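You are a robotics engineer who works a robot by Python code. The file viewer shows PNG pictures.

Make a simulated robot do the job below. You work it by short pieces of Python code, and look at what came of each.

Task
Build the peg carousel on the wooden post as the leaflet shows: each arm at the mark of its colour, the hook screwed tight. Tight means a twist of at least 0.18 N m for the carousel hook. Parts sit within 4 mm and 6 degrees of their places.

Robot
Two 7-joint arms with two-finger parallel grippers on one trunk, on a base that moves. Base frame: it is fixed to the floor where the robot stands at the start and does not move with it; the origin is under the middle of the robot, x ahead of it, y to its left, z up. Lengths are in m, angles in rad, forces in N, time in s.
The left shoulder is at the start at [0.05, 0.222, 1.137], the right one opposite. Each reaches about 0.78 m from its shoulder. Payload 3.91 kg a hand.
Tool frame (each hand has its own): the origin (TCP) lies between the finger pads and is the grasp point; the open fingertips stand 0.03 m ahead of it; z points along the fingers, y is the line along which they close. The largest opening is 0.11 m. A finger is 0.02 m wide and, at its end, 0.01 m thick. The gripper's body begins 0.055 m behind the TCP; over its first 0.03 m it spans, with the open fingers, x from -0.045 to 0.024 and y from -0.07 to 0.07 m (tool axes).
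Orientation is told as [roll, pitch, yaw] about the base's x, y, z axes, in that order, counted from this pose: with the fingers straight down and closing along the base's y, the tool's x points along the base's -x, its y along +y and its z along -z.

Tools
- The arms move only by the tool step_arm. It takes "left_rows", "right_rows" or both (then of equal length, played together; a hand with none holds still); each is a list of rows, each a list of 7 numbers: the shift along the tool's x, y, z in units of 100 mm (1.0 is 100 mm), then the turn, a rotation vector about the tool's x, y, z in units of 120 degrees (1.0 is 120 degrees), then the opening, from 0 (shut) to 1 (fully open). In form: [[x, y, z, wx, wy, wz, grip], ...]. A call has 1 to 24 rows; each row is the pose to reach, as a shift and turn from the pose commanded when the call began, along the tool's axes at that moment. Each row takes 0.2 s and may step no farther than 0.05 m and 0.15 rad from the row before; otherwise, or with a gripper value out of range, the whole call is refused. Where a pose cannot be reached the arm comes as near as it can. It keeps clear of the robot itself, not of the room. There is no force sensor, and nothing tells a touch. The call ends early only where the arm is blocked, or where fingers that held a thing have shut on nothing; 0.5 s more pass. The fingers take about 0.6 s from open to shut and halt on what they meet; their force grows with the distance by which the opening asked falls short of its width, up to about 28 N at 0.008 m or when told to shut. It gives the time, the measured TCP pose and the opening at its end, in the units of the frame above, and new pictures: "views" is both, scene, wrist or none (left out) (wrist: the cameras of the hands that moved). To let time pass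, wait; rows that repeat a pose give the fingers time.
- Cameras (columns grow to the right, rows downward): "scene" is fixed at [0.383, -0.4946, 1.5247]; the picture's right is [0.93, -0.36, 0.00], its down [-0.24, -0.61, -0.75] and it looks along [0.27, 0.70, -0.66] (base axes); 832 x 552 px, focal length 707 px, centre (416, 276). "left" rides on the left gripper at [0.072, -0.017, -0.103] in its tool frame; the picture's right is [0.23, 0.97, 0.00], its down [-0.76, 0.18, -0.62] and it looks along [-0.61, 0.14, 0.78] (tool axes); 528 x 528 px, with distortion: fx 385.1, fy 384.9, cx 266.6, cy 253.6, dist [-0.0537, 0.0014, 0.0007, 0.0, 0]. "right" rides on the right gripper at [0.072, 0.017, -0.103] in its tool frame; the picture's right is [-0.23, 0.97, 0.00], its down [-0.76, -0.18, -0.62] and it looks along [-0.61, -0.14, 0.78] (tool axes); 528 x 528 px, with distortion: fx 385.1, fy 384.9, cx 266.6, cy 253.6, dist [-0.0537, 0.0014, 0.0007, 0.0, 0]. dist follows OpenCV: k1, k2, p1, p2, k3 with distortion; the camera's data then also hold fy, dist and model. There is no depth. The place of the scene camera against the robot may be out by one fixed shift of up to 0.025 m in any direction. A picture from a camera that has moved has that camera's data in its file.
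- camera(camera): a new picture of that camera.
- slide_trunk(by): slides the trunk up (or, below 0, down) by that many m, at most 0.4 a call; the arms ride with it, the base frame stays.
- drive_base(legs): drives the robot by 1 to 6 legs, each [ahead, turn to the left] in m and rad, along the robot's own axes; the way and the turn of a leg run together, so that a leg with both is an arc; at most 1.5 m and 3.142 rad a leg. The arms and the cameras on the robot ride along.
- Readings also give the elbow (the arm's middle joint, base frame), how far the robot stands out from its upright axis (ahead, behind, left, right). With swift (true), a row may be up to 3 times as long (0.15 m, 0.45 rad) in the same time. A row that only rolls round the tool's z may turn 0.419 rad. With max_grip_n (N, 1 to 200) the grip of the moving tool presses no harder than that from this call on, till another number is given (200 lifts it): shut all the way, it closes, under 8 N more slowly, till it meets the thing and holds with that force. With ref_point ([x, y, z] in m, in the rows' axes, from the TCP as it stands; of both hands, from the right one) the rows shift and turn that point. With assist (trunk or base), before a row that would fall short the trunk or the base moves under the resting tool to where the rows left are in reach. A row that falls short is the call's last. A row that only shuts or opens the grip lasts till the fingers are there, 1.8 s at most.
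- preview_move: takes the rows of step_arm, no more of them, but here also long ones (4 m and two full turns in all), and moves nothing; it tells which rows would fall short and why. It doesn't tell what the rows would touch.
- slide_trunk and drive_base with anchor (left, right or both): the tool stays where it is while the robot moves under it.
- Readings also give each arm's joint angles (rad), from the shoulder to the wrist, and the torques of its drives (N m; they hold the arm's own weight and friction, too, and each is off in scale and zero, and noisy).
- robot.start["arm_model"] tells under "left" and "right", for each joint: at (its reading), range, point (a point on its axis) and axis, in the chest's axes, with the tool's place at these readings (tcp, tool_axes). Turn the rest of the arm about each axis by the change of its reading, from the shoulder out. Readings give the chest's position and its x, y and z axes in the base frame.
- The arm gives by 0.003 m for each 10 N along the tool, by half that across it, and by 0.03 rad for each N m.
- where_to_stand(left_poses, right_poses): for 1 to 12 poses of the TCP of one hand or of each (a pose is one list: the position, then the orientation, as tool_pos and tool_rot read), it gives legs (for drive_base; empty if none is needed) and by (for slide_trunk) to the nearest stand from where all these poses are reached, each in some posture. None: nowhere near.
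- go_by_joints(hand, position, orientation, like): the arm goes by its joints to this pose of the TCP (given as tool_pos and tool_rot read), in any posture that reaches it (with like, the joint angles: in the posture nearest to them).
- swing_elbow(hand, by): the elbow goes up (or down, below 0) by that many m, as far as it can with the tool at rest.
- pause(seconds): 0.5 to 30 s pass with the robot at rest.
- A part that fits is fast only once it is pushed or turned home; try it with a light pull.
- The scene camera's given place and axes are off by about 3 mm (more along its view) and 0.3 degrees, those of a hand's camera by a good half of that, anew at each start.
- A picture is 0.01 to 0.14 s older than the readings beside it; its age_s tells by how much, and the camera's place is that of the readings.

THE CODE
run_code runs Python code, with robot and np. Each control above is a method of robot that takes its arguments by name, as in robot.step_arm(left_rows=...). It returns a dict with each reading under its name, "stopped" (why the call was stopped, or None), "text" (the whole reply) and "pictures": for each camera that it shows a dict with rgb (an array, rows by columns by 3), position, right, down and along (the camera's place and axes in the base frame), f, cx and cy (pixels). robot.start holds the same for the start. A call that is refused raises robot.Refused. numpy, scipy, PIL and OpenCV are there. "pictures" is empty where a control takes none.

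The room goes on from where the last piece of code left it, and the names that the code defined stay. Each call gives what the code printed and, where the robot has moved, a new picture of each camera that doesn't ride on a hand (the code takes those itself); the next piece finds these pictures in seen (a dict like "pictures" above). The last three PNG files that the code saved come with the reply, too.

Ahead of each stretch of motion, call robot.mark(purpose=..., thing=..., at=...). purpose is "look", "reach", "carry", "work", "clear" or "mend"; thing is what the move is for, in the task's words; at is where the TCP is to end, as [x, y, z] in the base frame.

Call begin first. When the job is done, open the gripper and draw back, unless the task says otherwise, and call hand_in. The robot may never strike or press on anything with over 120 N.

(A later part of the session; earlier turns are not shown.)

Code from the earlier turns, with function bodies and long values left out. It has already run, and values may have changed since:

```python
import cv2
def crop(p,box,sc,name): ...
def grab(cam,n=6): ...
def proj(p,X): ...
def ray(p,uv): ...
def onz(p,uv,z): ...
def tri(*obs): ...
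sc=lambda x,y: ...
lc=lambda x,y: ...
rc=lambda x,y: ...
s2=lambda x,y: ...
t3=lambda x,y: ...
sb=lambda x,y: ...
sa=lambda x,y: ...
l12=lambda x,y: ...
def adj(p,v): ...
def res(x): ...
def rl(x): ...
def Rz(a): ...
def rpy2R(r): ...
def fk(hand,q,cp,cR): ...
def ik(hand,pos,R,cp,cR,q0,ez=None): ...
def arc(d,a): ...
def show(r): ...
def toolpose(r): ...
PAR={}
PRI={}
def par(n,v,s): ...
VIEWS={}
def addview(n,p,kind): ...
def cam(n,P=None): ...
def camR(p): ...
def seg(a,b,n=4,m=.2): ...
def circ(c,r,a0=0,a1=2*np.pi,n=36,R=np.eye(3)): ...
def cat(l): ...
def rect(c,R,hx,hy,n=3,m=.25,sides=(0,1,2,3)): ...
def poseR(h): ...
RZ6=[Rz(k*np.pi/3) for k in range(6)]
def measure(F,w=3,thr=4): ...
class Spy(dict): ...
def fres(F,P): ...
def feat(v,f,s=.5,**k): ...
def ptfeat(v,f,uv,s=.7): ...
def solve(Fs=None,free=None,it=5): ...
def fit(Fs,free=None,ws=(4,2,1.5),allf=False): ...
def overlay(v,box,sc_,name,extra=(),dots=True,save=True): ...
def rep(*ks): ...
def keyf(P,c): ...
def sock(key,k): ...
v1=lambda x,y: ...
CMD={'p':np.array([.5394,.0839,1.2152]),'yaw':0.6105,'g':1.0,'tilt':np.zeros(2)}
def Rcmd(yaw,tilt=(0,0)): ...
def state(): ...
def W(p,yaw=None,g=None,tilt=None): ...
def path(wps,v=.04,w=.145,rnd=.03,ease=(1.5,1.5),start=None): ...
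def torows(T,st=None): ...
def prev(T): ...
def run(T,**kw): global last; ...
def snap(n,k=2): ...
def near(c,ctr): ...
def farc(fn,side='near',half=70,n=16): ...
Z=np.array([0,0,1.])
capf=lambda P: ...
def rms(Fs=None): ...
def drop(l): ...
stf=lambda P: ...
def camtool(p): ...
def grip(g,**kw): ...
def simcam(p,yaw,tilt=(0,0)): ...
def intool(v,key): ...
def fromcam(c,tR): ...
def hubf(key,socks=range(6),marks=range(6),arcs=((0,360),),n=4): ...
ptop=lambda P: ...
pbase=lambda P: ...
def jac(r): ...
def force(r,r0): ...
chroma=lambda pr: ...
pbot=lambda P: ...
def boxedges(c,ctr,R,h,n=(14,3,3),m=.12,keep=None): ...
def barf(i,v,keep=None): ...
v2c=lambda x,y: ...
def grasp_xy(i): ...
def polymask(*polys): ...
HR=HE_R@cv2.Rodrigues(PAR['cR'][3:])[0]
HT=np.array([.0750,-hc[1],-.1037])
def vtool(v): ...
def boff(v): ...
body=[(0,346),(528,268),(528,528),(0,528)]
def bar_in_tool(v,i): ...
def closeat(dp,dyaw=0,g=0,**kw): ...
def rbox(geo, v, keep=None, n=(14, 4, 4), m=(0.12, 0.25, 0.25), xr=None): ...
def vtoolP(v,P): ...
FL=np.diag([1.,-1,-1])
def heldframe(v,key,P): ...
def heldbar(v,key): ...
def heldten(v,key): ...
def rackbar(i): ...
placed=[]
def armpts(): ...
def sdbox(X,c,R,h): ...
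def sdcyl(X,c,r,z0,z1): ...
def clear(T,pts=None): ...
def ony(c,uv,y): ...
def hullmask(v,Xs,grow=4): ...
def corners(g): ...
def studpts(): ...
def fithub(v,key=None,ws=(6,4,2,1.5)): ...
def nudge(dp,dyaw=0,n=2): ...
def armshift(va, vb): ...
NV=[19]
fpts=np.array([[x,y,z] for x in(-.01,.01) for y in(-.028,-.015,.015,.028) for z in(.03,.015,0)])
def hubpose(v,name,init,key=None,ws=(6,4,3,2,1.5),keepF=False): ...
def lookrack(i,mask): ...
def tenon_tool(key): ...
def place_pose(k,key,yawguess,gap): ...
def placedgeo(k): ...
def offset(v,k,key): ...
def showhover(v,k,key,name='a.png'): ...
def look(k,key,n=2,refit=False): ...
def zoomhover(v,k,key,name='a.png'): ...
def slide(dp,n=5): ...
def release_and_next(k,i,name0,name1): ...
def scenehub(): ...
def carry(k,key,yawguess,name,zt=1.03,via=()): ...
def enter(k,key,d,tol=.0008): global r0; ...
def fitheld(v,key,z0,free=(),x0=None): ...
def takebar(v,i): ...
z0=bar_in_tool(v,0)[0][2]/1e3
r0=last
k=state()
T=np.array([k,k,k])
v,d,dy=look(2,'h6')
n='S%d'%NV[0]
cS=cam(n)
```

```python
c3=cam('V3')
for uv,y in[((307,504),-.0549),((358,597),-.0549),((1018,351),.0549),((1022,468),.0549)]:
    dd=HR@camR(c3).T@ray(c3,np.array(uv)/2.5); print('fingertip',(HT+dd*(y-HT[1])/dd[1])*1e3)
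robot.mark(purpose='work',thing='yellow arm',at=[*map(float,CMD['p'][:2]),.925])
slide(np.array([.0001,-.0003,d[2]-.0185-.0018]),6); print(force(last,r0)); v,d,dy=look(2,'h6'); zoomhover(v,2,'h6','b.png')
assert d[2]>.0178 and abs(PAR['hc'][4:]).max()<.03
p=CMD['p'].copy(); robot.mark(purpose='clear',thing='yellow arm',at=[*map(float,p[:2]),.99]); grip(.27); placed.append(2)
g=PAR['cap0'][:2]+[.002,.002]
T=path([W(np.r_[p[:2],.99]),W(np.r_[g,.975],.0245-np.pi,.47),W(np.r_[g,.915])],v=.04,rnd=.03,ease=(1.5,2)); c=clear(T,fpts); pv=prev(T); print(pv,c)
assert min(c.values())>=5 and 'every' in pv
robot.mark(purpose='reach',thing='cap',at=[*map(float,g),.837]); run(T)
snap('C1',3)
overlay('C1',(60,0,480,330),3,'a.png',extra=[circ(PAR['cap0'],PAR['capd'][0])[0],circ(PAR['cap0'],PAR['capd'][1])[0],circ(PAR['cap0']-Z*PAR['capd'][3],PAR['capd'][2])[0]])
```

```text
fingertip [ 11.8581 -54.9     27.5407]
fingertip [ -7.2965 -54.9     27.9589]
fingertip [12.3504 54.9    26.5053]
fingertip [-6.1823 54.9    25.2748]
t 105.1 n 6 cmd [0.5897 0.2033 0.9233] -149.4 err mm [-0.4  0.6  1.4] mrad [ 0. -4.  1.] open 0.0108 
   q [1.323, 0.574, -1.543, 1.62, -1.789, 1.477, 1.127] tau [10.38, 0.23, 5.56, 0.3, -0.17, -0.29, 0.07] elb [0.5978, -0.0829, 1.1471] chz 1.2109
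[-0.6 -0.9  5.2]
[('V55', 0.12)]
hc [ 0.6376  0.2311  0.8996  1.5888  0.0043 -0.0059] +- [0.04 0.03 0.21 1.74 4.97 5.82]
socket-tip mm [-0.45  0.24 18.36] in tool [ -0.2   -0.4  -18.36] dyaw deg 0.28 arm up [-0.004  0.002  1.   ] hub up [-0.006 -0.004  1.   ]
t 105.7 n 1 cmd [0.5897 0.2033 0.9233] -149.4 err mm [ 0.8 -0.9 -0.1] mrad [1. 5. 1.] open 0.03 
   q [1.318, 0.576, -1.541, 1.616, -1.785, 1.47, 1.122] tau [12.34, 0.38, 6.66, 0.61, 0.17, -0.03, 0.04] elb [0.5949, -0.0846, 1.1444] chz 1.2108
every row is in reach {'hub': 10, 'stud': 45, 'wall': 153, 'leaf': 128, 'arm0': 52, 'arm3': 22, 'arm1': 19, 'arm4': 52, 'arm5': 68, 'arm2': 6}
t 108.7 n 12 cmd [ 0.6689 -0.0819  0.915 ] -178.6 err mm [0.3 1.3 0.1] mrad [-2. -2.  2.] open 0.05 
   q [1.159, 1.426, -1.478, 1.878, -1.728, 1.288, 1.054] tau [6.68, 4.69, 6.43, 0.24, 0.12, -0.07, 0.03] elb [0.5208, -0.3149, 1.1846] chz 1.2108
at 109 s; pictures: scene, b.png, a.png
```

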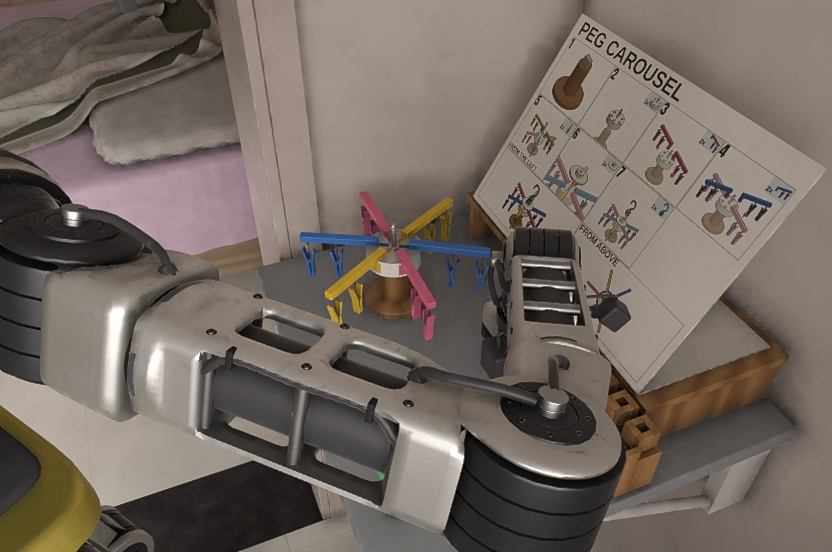

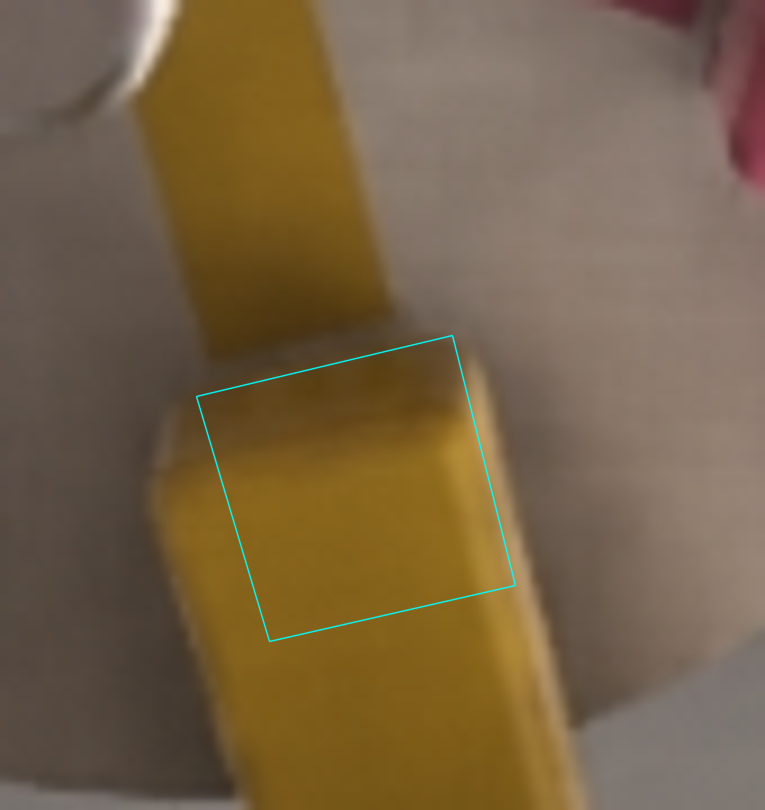

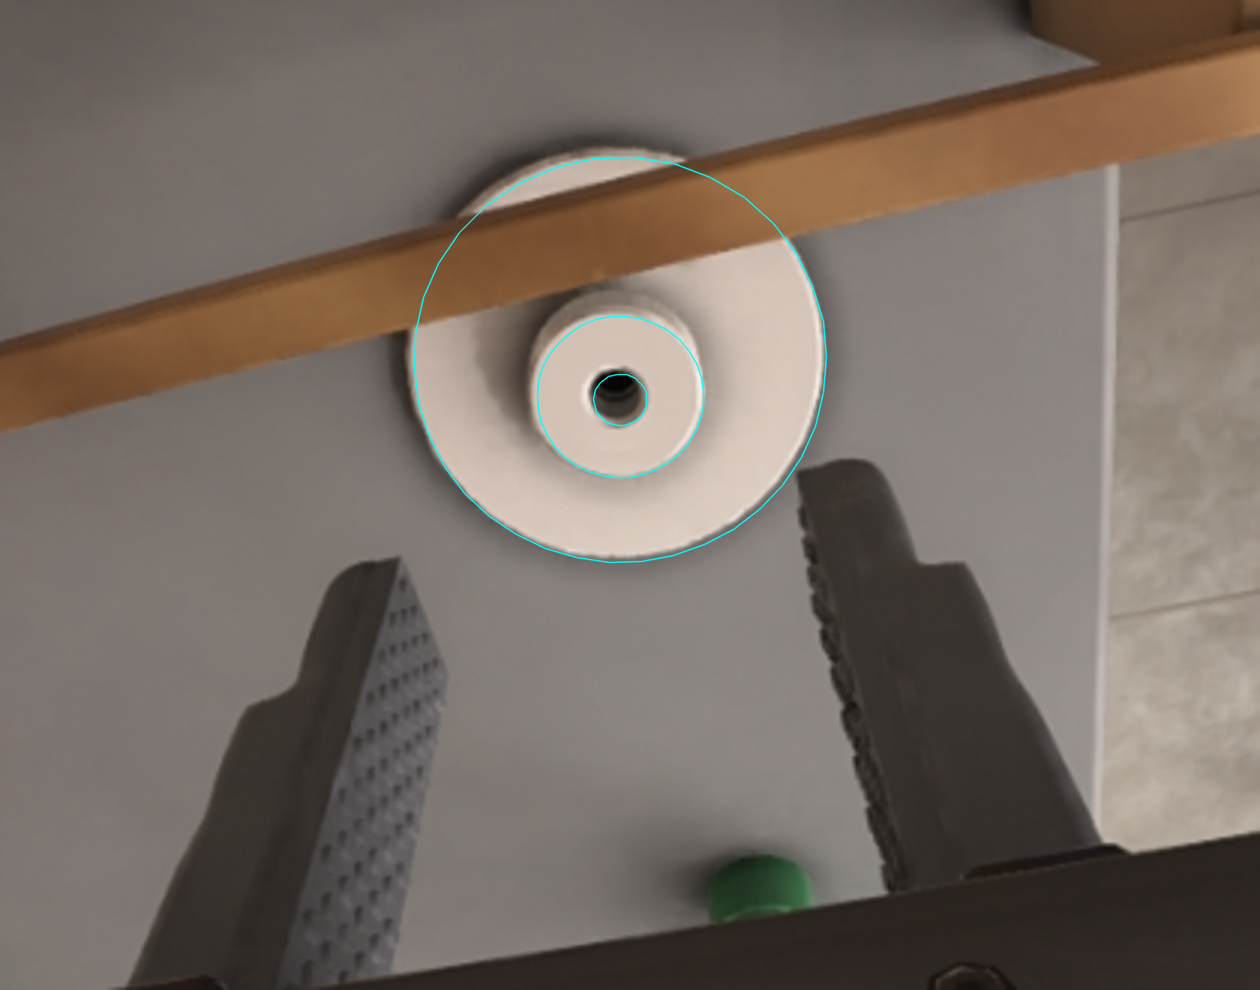

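```python
railm=polymask(np.array([(0,335),(1260,20),(1260,145),(0,445)])/3+[60,0])
Fs=[feat('C1',farc(lambda P:(P['cap0'],P['capd'][0]),half=180,n=24)),feat('C1',farc(lambda P:(P['cap0']-Z*P['capd'][3],P['capd'][2]),'far',100,50),mask=railm),feat('C1',farc(lambda P:(np.r_[P['cap0'][:2],P['tz']],P['capd'][2]),'near',60,30),mask=railm)]
PRI['vC1'][1][:3]=.0007; fit(Fs,free=['vC1'],ws=(3,2,1.5)); rms(Fs); print(boff('C1')*1e3)
p,R=vtool('C1'); e=R.T@(PAR['cap0']-p); print(e*1e3)
print('rail front',onz(cam('C1'),(60+600/3,282/3),.8846))
tgt=np.array([.001,.0002,.0208]); dp=R@(e-tgt); dp[:2]=(PAR['cap0']-(p+R@tgt))[:2]
run(path([W(CMD['p']+dp)],v=.028,ease=(1,3)))
snap('C2',2); overlay('C2',(60,0,480,330),3,'a.png',extra=[circ(PAR['cap0'],PAR['capd'][0])[0],circ(PAR['cap0'],PAR['capd'][1])[0],circ(PAR['cap0']-Z*PAR['capd'][3],PAR['capd'][2])[0]])
```

```text
[('C1', 0.24), ('C1', 0.14), ('C1', 0.27)]
[-2.0465 -1.7145 -0.7103]
[-0.1985  0.2421 99.0479]
rail front [ 0.7057 -0.0902  0.8846]
t 110.0 n 5 cmd [ 0.6679 -0.0821  0.8367] -178.6 err mm [-0.1  0.3 -0. ] mrad [-2. -2.  1.] open 0.05 
   q [1.103, 1.326, -1.648, 1.749, -1.799, 1.073, 1.072] tau [6.72, 4.4, 6.05, 0.67, 0.04, -0.06, 0.08] elb [0.5358, -0.2983, 1.1678] chz 1.2106
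at 110 s; pictures: scene, a.png
```

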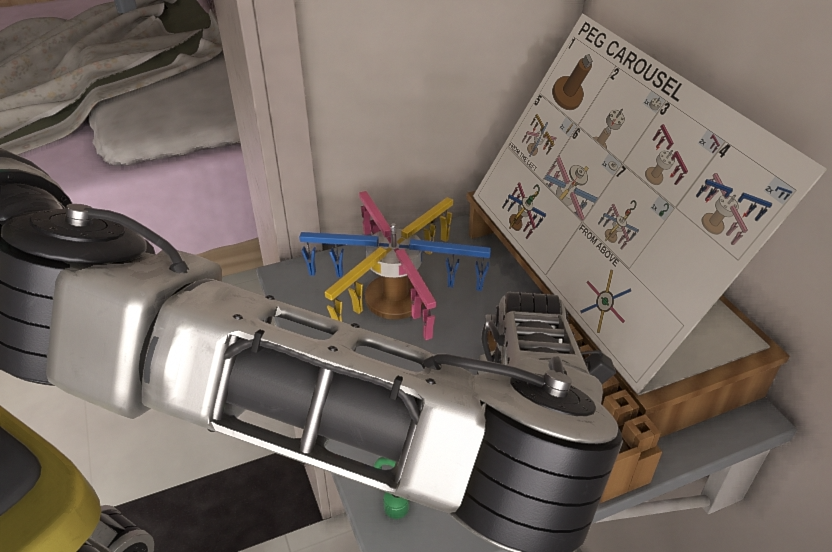

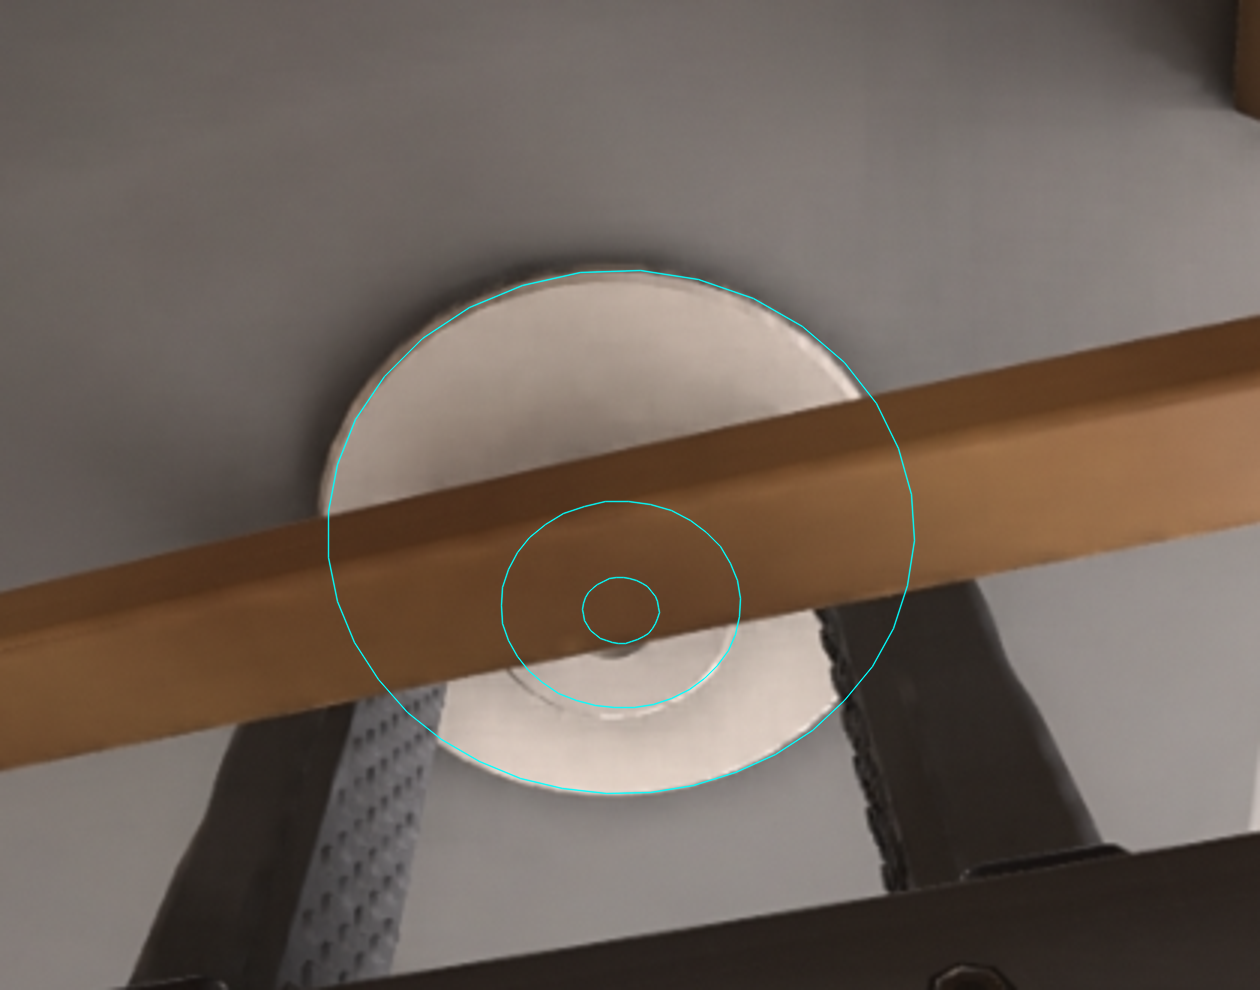

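```python
closeat(np.array([0,.0005,0]))
p=CMD['p'].copy(); yC=np.radians(-130); B0=np.array([-.0015,-.001,0])
pc=np.r_[PAR['hub'][:2]-B0[:2]+[0,-.056],.979]
T=path([W(p+[-.002,0,.012]),W(p+[-.022,.005,.05]),W([.642,-.03,.985],np.radians(-168)),W(pc,yC)],v=.035,rnd=.035,ease=(3,2)); print(prev(T),len(T))
cp=np.vstack([circ(np.array([0,0,.034]),r,n=24)[0] for r in(.039,.02)]); print(clear(T,cp)); print(T[:6,:3])
assert .024<last['right_opening']<.033
robot.mark(purpose='carry',thing='cap',at=[.639,.2325,.943]); run(T); snap('C3',3)
overlay('C3',(60,0,480,330),3.3,'a.png',extra=[corners(placedgeo(k))[[1,3,7,5]] for k in(2,3,4)])
```

```text
t 111.3 n 2 cmd [ 0.6679 -0.0816  0.8367] -178.6 err mm [ 0.7 -0.8  1.2] mrad [-2. -2.  1.] open 0.0304 
   q [1.103, 1.328, -1.644, 1.752, -1.799, 1.075, 1.072] tau [6.98, 4.87, 6.41, 0.88, 0.08, -0.04, 0.04] elb [0.5359, -0.2965, 1.1695] chz 1.2106
every row is in reach 13
{'hub': 46, 'stud': 16, 'wall': 170, 'leaf': 63, 'arm0': 51, 'arm3': 35, 'arm1': 43, 'arm4': 35, 'arm5': 43, 'arm2': 35}
[[ 0.6669 -0.0816  0.8424]
 [ 0.6606 -0.0802  0.8584]
 [ 0.6495 -0.0753  0.8842]
 [ 0.6447 -0.0627  0.9159]
 [ 0.6435 -0.048   0.9471]
 [ 0.6423 -0.0281  0.9747]]
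t 114.4 n 13 cmd [0.6393 0.1768 0.979 ] -130.0 err mm [ 0.7 -0.7  0.8] mrad [-3. -7.  1.] open 0.0304 
   q [1.419, 0.668, -1.485, 1.581, -1.695, 1.566, 0.644] tau [12.24, 0.77, 6.98, 0.78, 0.03, -0.03, 0.2] elb [0.6031, -0.1083, 1.1735] chz 1.2103
at 114 s; pictures: scene, a.png
```

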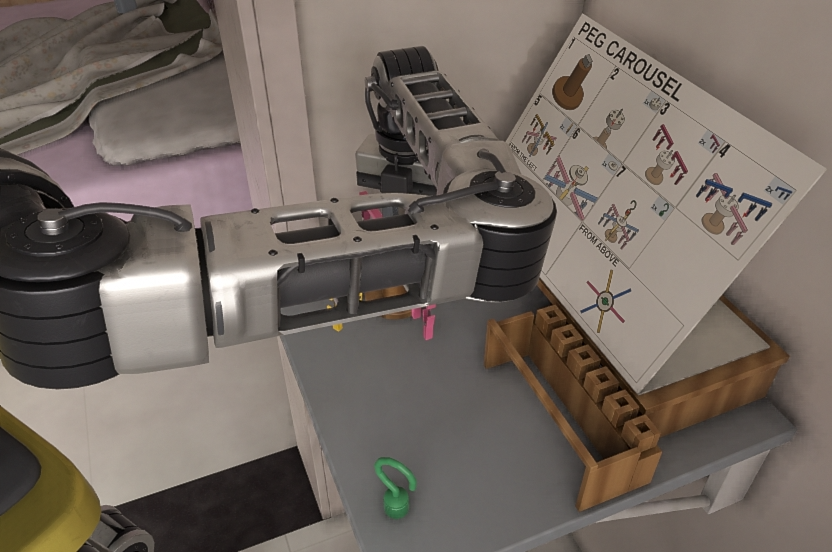

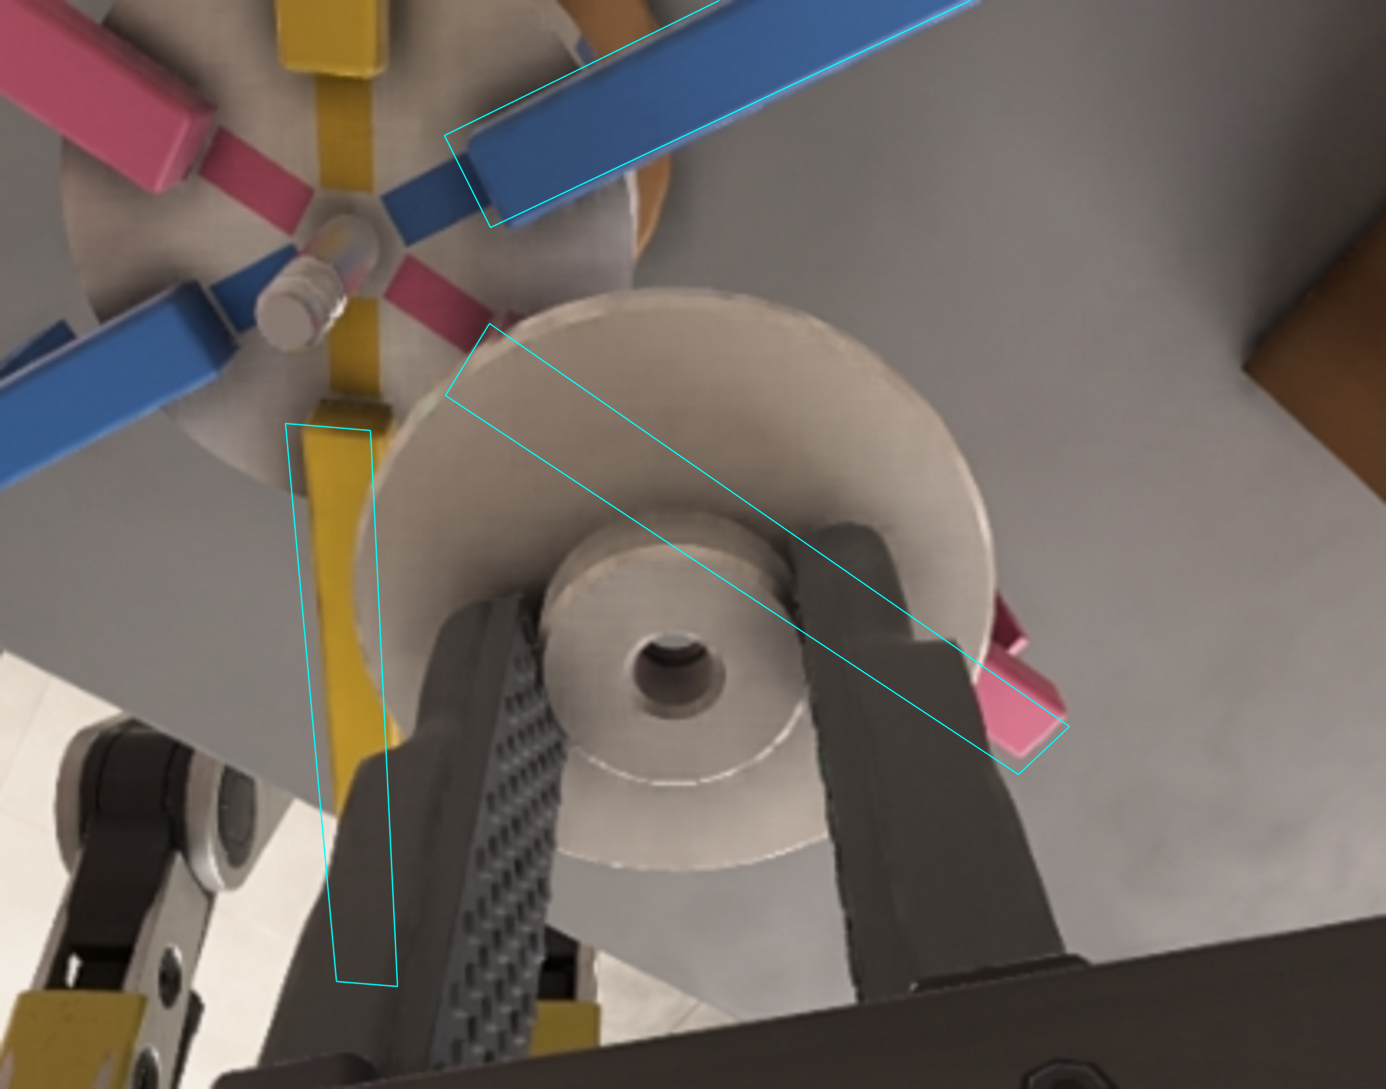

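```python
c3p=lambda l:np.array(l,float)/3.3+[60,0]
fingC=[c3p([(430,600),(530,585),(575,740),(545,1089),(240,1089),(350,750)]),c3p([(780,520),(890,515),(965,630),(1070,960),(850,1010)]),body]
def capframe(v,P,key='capH'):
    p,R=vtoolP(v,P); h=P[key]; return p+R@h[:3],R@cv2.Rodrigues(np.r_[h[3:5],0])[0]@FL
def caparc(v,dz,ri,side,half,n):
    def f(P,c):
        o,R=capframe(v,P); ctr=o-R[:,2]*dz(P); dd=R.T@(c['position']-ctr); a=np.arctan2(dd[1],dd[0])+side; return circ(ctr,P['capd'][ri],a-np.radians(half),a+np.radians(half),n,R)
    return f
par('capH',[0,.0002,.021,0,0],[.003,.0005,.003,.004,.004]); capT=PAR['cap0'][2]-PAR['tz'][0]
def fitcap(v):
    m=polymask(*fingC)
    Fs=[feat(v,caparc(v,lambda P:0,0,0,180,30)),feat(v,caparc(v,lambda P:P['capd'][3],2,np.pi,110,60),mask=m),feat(v,caparc(v,lambda P:capT,2,0,50,30),mask=m),feat(v,caparc(v,lambda P:0,1,np.pi,50,14),mask=m,s=1.5)]
    fit(Fs,free=['capH'],ws=(6,4,2,1.5)); rms(Fs); rep('capH'); return Fs
Fs=fitcap('C3')
def cappts(v): o,R=capframe(v,PAR); return np.vstack([circ(o-R[:,2]*z,.039,R=R)[0] for z in(.01,.013)])
def hubpose2(v,ws=(7,5,3,2,1.5),occ2=()):
    par('hc',np.r_[PAR['hc'][:4],0,0],[.005]*3+[.05,.003,.003]); occ=[studpts()]+[corners(placedgeo(k)) for k in placed]+list(occ2)
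    F=feat(v,hubf('hc',socks=[],n=8),mask=polymask(*hullmask(v,occ,2),*fingC)); fit([F],free=['hc'],ws=ws); rms([F]); rep('hc'); return F
PAR['hc'][:3]=onz(cam('C3'),c3p([(350,245)])[0],.8992)
F=hubpose2('C3',(3,2,1.5),[cappts('C3')]); Fs.append(F)
def armgeo(k):
    def geo(P):
        h=P['hc']; a=P['arm%d'%k]; R0_=poseR(h)@RZ6[k]; d=P['bard']; R=R0_@cv2.Rodrigues(np.array([0,a[3],a[4]]))[0]; return h[:3]+R0_@(np.array([.0222,0,0])+a[:3])+R@[d[0]/2,0,d[2]/2],R,d/2
    return geo
for k in range(6): par('arm%d'%k,[0,0,.0003,.01,0],[.0005,.0004,.0003,.02,.03])
m=polymask(*hullmask('C3',[cappts('C3'),studpts()]),*fingC)
FA=[feat('C3',rbox(armgeo(k),'C3',n=(50,6,3),m=(.03,.2,.3)),mask=m) for k in range(6)]
fit(FA,free=['arm%d'%k for k in range(6)],ws=(3,2,1.5)); rep(*['arm%d'%k for k in range(6)]); rms(FA)
def capoff(v):
    o,R=capframe(v,PAR); h=PAR['hc']; d=h[:3]+poseR(h)[:,2]*PAR['stud'][0]-(o-R[:,2]*capT); print('stud top - hole bottom',(d*1e3).round(2),'cap up',R[:,2].round(4)); return d
d=capoff('C3'); h=PAR['hc']; rep('stud')
overlay('C3',(60,0,400,280),4,'a.png',extra=[circ(h[:3]+poseR(h)[:,2]*PAR['stud'][0],.003)[0]]); drop(Fs+FA)
```

```text
[('C3', 0.4), ('C3', 0.09), ('C3', 0.73), ('C3', 0.78)]
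capH [ 0.0015  0.0002  0.0215 -0.0003  0.0011] +- [0.07 0.05 0.13 2.72 2.25]
[('C3', 0.12)]
hc [ 0.638   0.2291  0.8988  1.5873  0.0001 -0.0004] +- [0.12 0.04 0.35 1.84 2.82 2.82]
arm0 [-0.0002 -0.0001  0.0002  0.0107 -0.0096] +- [ 0.1   0.13  0.28 17.75  8.18]
arm1 [-0.0005 -0.0001  0.0004 -0.0155 -0.0045] +- [ 0.22  0.07  0.28 13.84  2.22]
arm2 [-0.0006  0.0002  0.0002  0.0133  0.0042] +- [ 0.15  0.12  0.29 19.53  5.63]
arm3 [-0.0002  0.      0.0002  0.0343  0.0019] +- [0.47 0.39 0.3  7.49 4.38]
arm4 [ 0.0002 -0.0002  0.0003  0.0052  0.0044] +- [ 0.19  0.07  0.29 17.81  3.36]
arm5 [-0.0001 -0.0003  0.0003  0.0173 -0.0143] +- [ 0.18  0.17  0.29 17.73 22.22]
[('C3', 0.1), ('C3', 0.13), ('C3', 0.12), ('C3', 0.12), ('C3', 0.16), ('C3', 0.15)]
stud top - hole bottom [ -0.86  55.   -12.1 ] cap up [-0.0069  0.0001  1.    ]
stud [0.0355 0.0035] +- [ 0.61 10.  ]
at 114 s; pictures: a.png
```

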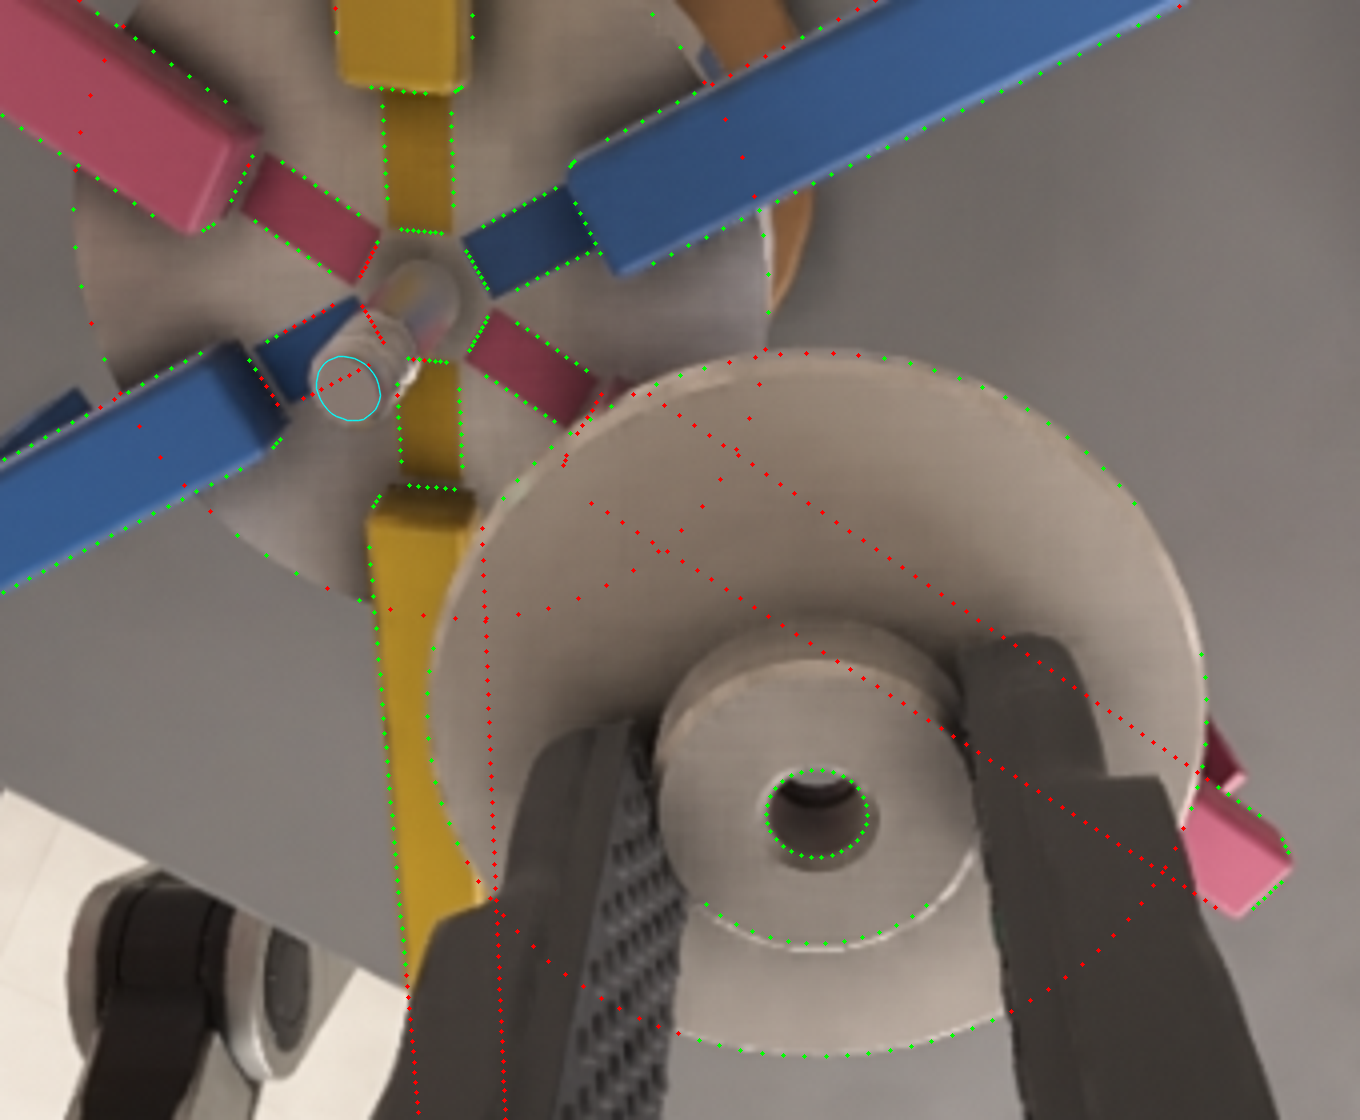

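```python
p=CMD['p']+np.r_[d[:2],0]
run(path([W(p+[0,0,-.003]),W(p+Z*(d[2]+.004))],v=.02,rnd=.004,ease=(1,3)))
def lookcap(v,show=True):
    snap(v,2); Fs=fitcap(v); m=polymask(*hullmask(v,[cappts(v)]),*fingC)
    par('hc',np.r_[.6379,.2308,.8988,PAR['hc'][3],0,0],[.005,.005,.001,.01,.003,.003])
    FA=[feat(v,rbox(armgeo(k),v,n=(50,6,3),m=(.03,.2,.3)),mask=m) for k in range(6)]
    FH=feat(v,hubf('hc',socks=[],n=8),mask=polymask(*hullmask(v,[cappts(v)]+[corners(placedgeo(k)) for k in placed],5),*fingC))
    fit(FA+[FH],free=['hc'],ws=(7,5,3,2,1.5)); rms(FA+[FH]); rep('hc'); d=capoff(v); overlay(v,(60,0,480,330),2.8,'a.png'); drop(Fs+FA+[FH]); return d
d=lookcap('C4')
```

```text
t 115.7 n 5 cmd [0.6384 0.2318 0.9709] -130.0 err mm [-0.   0.8 -0.7] mrad [-3. -4. -0.] open 0.0304 
   q [1.417, 0.48, -1.492, 1.372, -1.71, 1.552, 0.625] tau [13.51, -0.03, 6.26, 1.02, -0.03, -0.18, 0.16] elb [0.5946, -0.0568, 1.1715] chz 1.2103
[('C4', 0.57), ('C4', 0.23), ('C4', 0.16), ('C4', 1.06)]
capH [ 0.0019  0.0003  0.0211  0.0001 -0.0014] +- [0.05 0.05 0.13 2.87 2.36]
[('C4', 0.2), ('C4', 0.91), ('C4', 0.13), ('C4', 0.15), ('C4', 0.61), ('C4', 0.44), ('C4', 0.44)]
hc [ 0.6366  0.2305  0.8977  1.5909 -0.0048 -0.0035] +- [0.07 0.06 0.19 0.4  1.14 1.23]
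stud top - hole bottom [-0.82  0.64 -3.93] cap up [-0.0023  0.0033  1.    ]
at 116 s; pictures: scene, a.png
```

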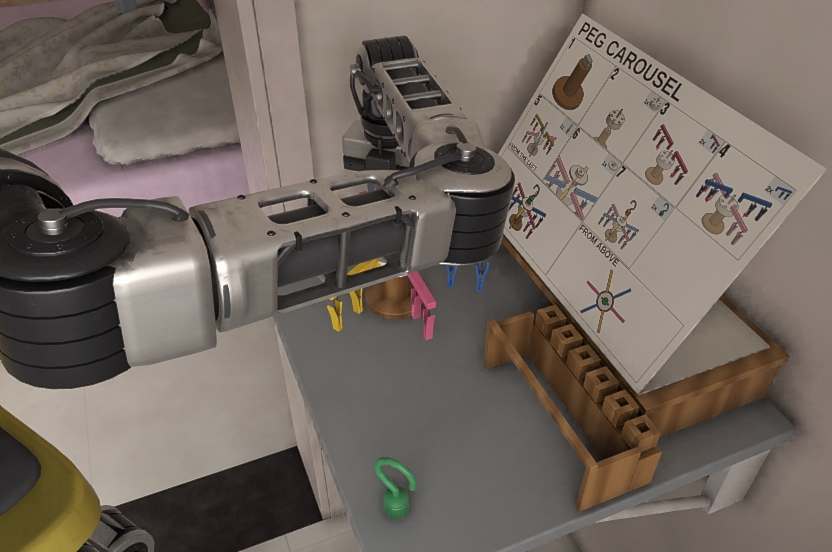

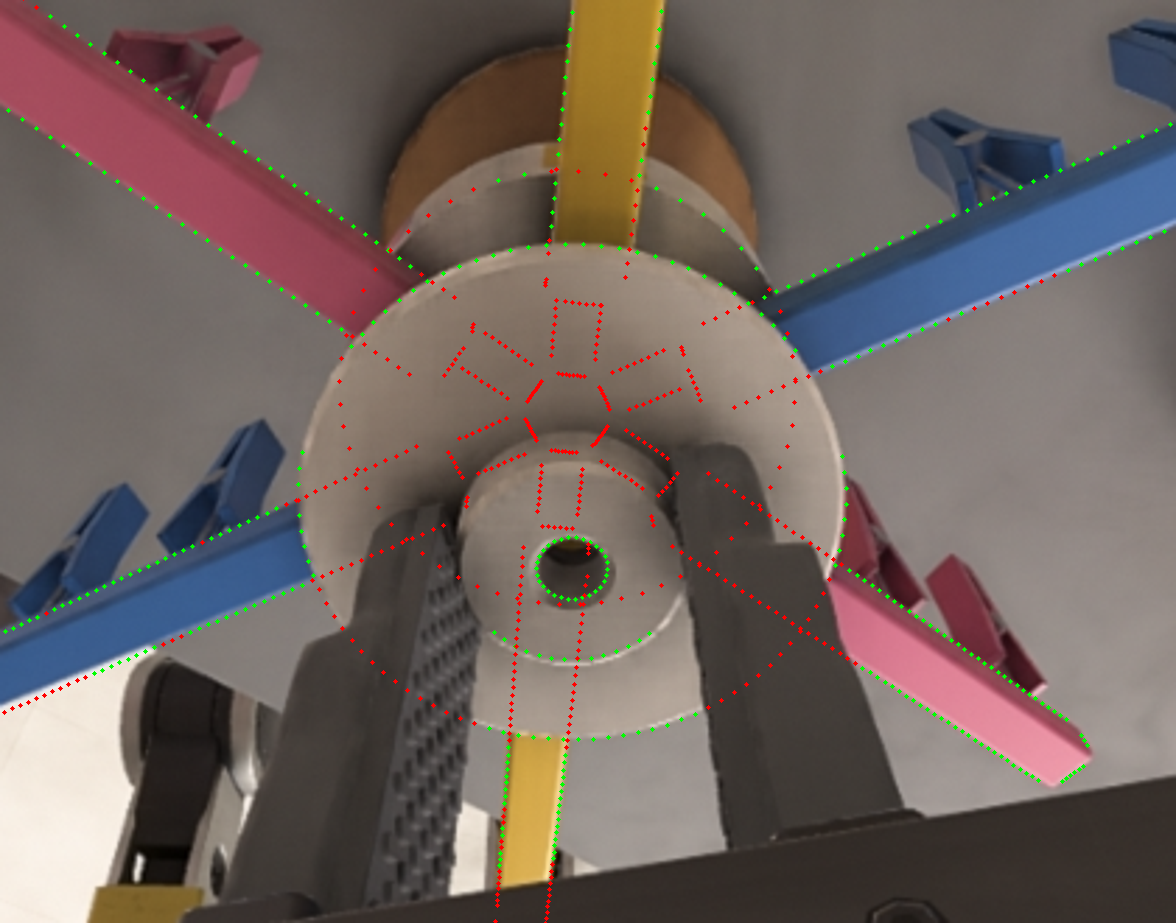

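```python
par('hc',np.r_[.6379,.2308,.8988,1.588,0,0],[.0003,.0003,.0003,.01,.001,.001])
PAR['vC3'][:3]=PAR['hc'][:3]-[.638,.2291,.8988]; PAR['vC4'][:3]=PAR['hc'][:3]-[.6366,.2305,.8977]
Fs=[]
for v in('C3','C4'):
    PRI['v'+v][1][:3]=.001; PRI['v'+v][1][3:]=.0015
    m=polymask(*hullmask(v,[cappts(v),studpts()]),*fingC)
    Fs+=[feat(v,rbox(armgeo(k),v,n=(50,6,3),m=(.03,.2,.3)),mask=m) for k in range(6)]
    Fs.append(feat(v,hubf('hc',socks=[],n=8),mask=polymask(*hullmask(v,[cappts(v),studpts()]+[corners(placedgeo(k)) for k in placed],3),*fingC),s=.3))
    m=polymask(*fingC); Fs+=[feat(v,caparc(v,lambda P:0,0,0,180,30)),feat(v,caparc(v,lambda P:P['capd'][3],2,np.pi,110,60),mask=m)]
Fs.append(feat('C4',caparc('C4',lambda P:capT,2,0,50,30)))
fit(Fs,free=['hc','vC3','vC4','capH','capd']+['arm%d'%k for k in range(6)],ws=(3,2,1.5,1.5)); rms(Fs); rep('hc','capH','capd','vC3','vC4',*['arm%d'%k for k in range(6)]); capoff('C3'); d=capoff('C4'); drop(Fs)
```

```text
[('C3', 0.14), ('C3', 0.35), ('C3', 0.12), ('C3', 0.22), ('C3', 0.24), ('C3', 0.16), ('C3', 0.12), ('C3', 0.12), ('C3', 0.13), ('C4', 0.24), ('C4', 0.35), ('C4', 0.12), ('C4', 0.13), ('C4', 0.12), ('C4', 0.38), ('C4', 0.11), ('C4', 0.12), ('C4', 0.13), ('C4', 0.13)]
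hc [0.6378 0.2306 0.8987 1.5876 0.0004 0.0001] +- [0.28 0.28 0.28 1.53 0.97 0.97]
capH [ 0.0033  0.0007  0.0184  0.0015 -0.0074] +- [1.03 0.25 1.77 2.15 3.11]
capd [0.0045 0.015  0.0378 0.0106] +- [0.07 5.   0.58 0.32]
vC3 [-0.0001  0.0015  0.0001 -0.0004 -0.0001  0.0002] +- [0.36 0.35 0.34 1.24 1.35 1.1 ]
vC4 [ 0.0012  0.0007  0.0011  0.0002 -0.0004 -0.0003] +- [0.37 0.36 0.37 1.3  1.4  1.1 ]
arm0 [-0.0002 -0.0001  0.0001  0.0302  0.0018] +- [ 0.1   0.11  0.28 11.07  4.57]
arm1 [-0.0004 -0.      0.0001  0.025  -0.0012] +- [0.15 0.07 0.25 3.66 1.73]
arm2 [-0.0006  0.0001  0.0001  0.0244  0.0013] +- [0.15 0.12 0.28 7.42 2.42]
arm3 [-0.0002  0.0001  0.0002  0.0313  0.0024] +- [0.41 0.18 0.29 6.01 2.84]
arm4 [-0.0001 -0.0003  0.0004  0.0393  0.0002] +- [0.12 0.08 0.25 7.05 2.67]
arm5 [ 0.0002 -0.0003  0.0004 -0.0046  0.0023] +- [ 0.17  0.12  0.28 17.3   5.09]
stud top - hole bottom [ -2.36  53.89 -15.44] cap up [-0.0002  0.0058  1.    ]
stud top - hole bottom [-1.83 -1.05 -6.76] cap up [0.0022 0.0068 1.    ]
at 116 s; pictures: none, as the robot has not moved
```

```python
PAR['capH'][:]=[.0017,.0003,.0211,0,-.001]; PAR['capd'][:]=[.0046,.015,.0386,.0108]; d=capoff('C4')
r0=last
k=state(); T=np.array([k,k,k]); T[:,:2]+=d[:2]*.85; T[:,2]+=[-.002,-.005,d[2]-.004]; run(T); print(force(last,r0)); d=lookcap('C5')
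```

```text
stud top - hole bottom [-0.55 -0.1  -4.06] cap up [-0.003   0.0028  1.    ]
t 116.8 n 3 cmd [0.638  0.2317 0.9628] -130.0 err mm [-0.7 -1.1  0.2] mrad [-3. -4. -0.] open 0.0304 
   q [1.401, 0.478, -1.499, 1.367, -1.721, 1.536, 0.623] tau [13.85, -0.49, 6.37, 0.08, -0.01, -0.14, 0.11] elb [0.597, -0.0539, 1.1647] chz 1.2103
[-0.3  0.2 -0.3]
[('C5', 0.11), ('C5', 0.22), ('C5', 0.13), ('C5', 0.64)]
capH [ 0.0019  0.0003  0.021   0.001  -0.0066] +- [0.05 0.04 0.12 2.57 2.17]
[('C5', 0.25), ('C5', 0.37), ('C5', 0.11), ('C5', 0.13), ('C5', 0.12), ('C5', 0.51), ('C5', 0.12)]
hc [0.6366 0.2305 0.8988 1.5871 0.0016 0.0001] +- [0.06 0.05 0.15 0.38 1.17 0.84]
stud top - hole bottom [-0.37 -0.34  4.65] cap up [0.0014 0.0062 1.    ]
at 117 s; pictures: scene, a.png
```

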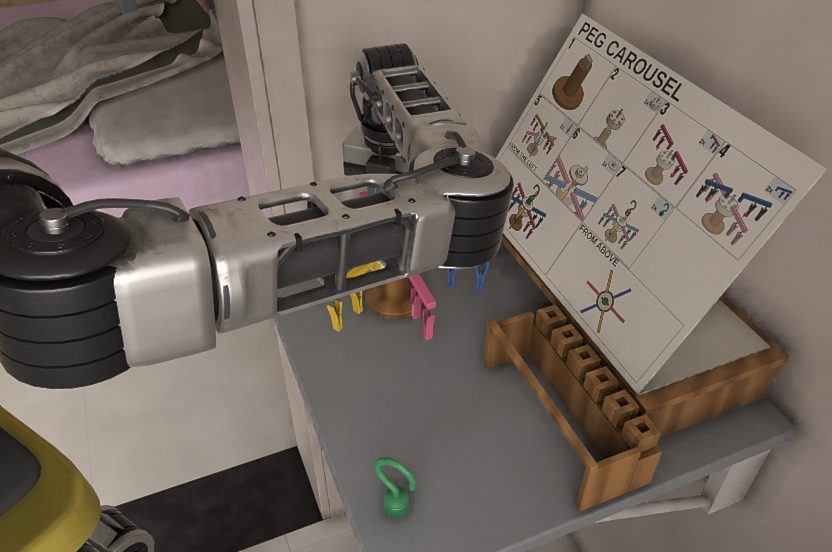

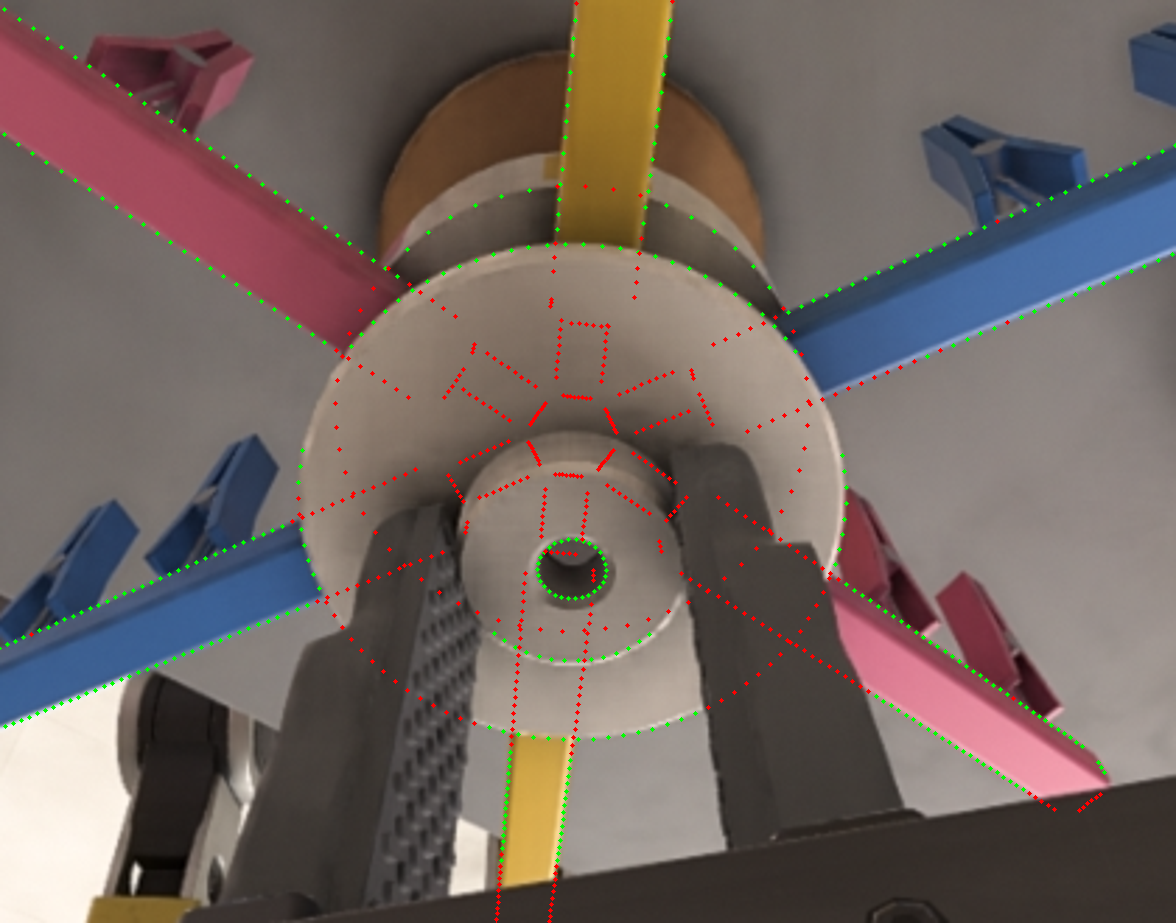

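```python
robot.mark(purpose='work',thing='cap',at=[*map(float,CMD['p'][:2]),.940])
slide(np.array([-.0002,-.0002,d[2]-.0246-.003]),6); print(force(last,r0)); d=lookcap('C6'); crop(VIEWS['C6'][0],(210,150,320,260),8,'b.png')
```

```text
t 118.1 n 6 cmd [0.6378 0.2315 0.9399] -130.0 err mm [0.8 0.7 6.5] mrad [ 1. -3. -1.] open 0.0304 
   q [1.374, 0.471, -1.51, 1.346, -1.738, 1.504, 0.613] tau [7.77, -1.06, 3.73, -0.23, -0.17, -0.79, 0.04] elb [0.5965, -0.0513, 1.1581] chz 1.2093
[-1.2 -3.2 12.3]
[('C6', 0.31), ('C6', 0.19), ('C6', 0.23), ('C6', 0.72)]
capH [ 0.0018  0.0003  0.021   0.0013 -0.005 ] +- [0.06 0.05 0.14 2.86 2.46]
[('C6', 0.49), ('C6', 0.32), ('C6', 0.13), ('C6', 0.36), ('C6', 0.62), ('C6', 0.32), ('C6', 0.2)]
hc [ 0.637   0.231   0.8999  1.5883 -0.0016  0.0074] +- [0.07 0.05 0.16 0.41 1.22 0.98]
stud top - hole bottom [-0.35 -0.25 22.56] cap up [0.001  0.0013 1.    ]
at 118 s; pictures: scene, a.png, b.png
```

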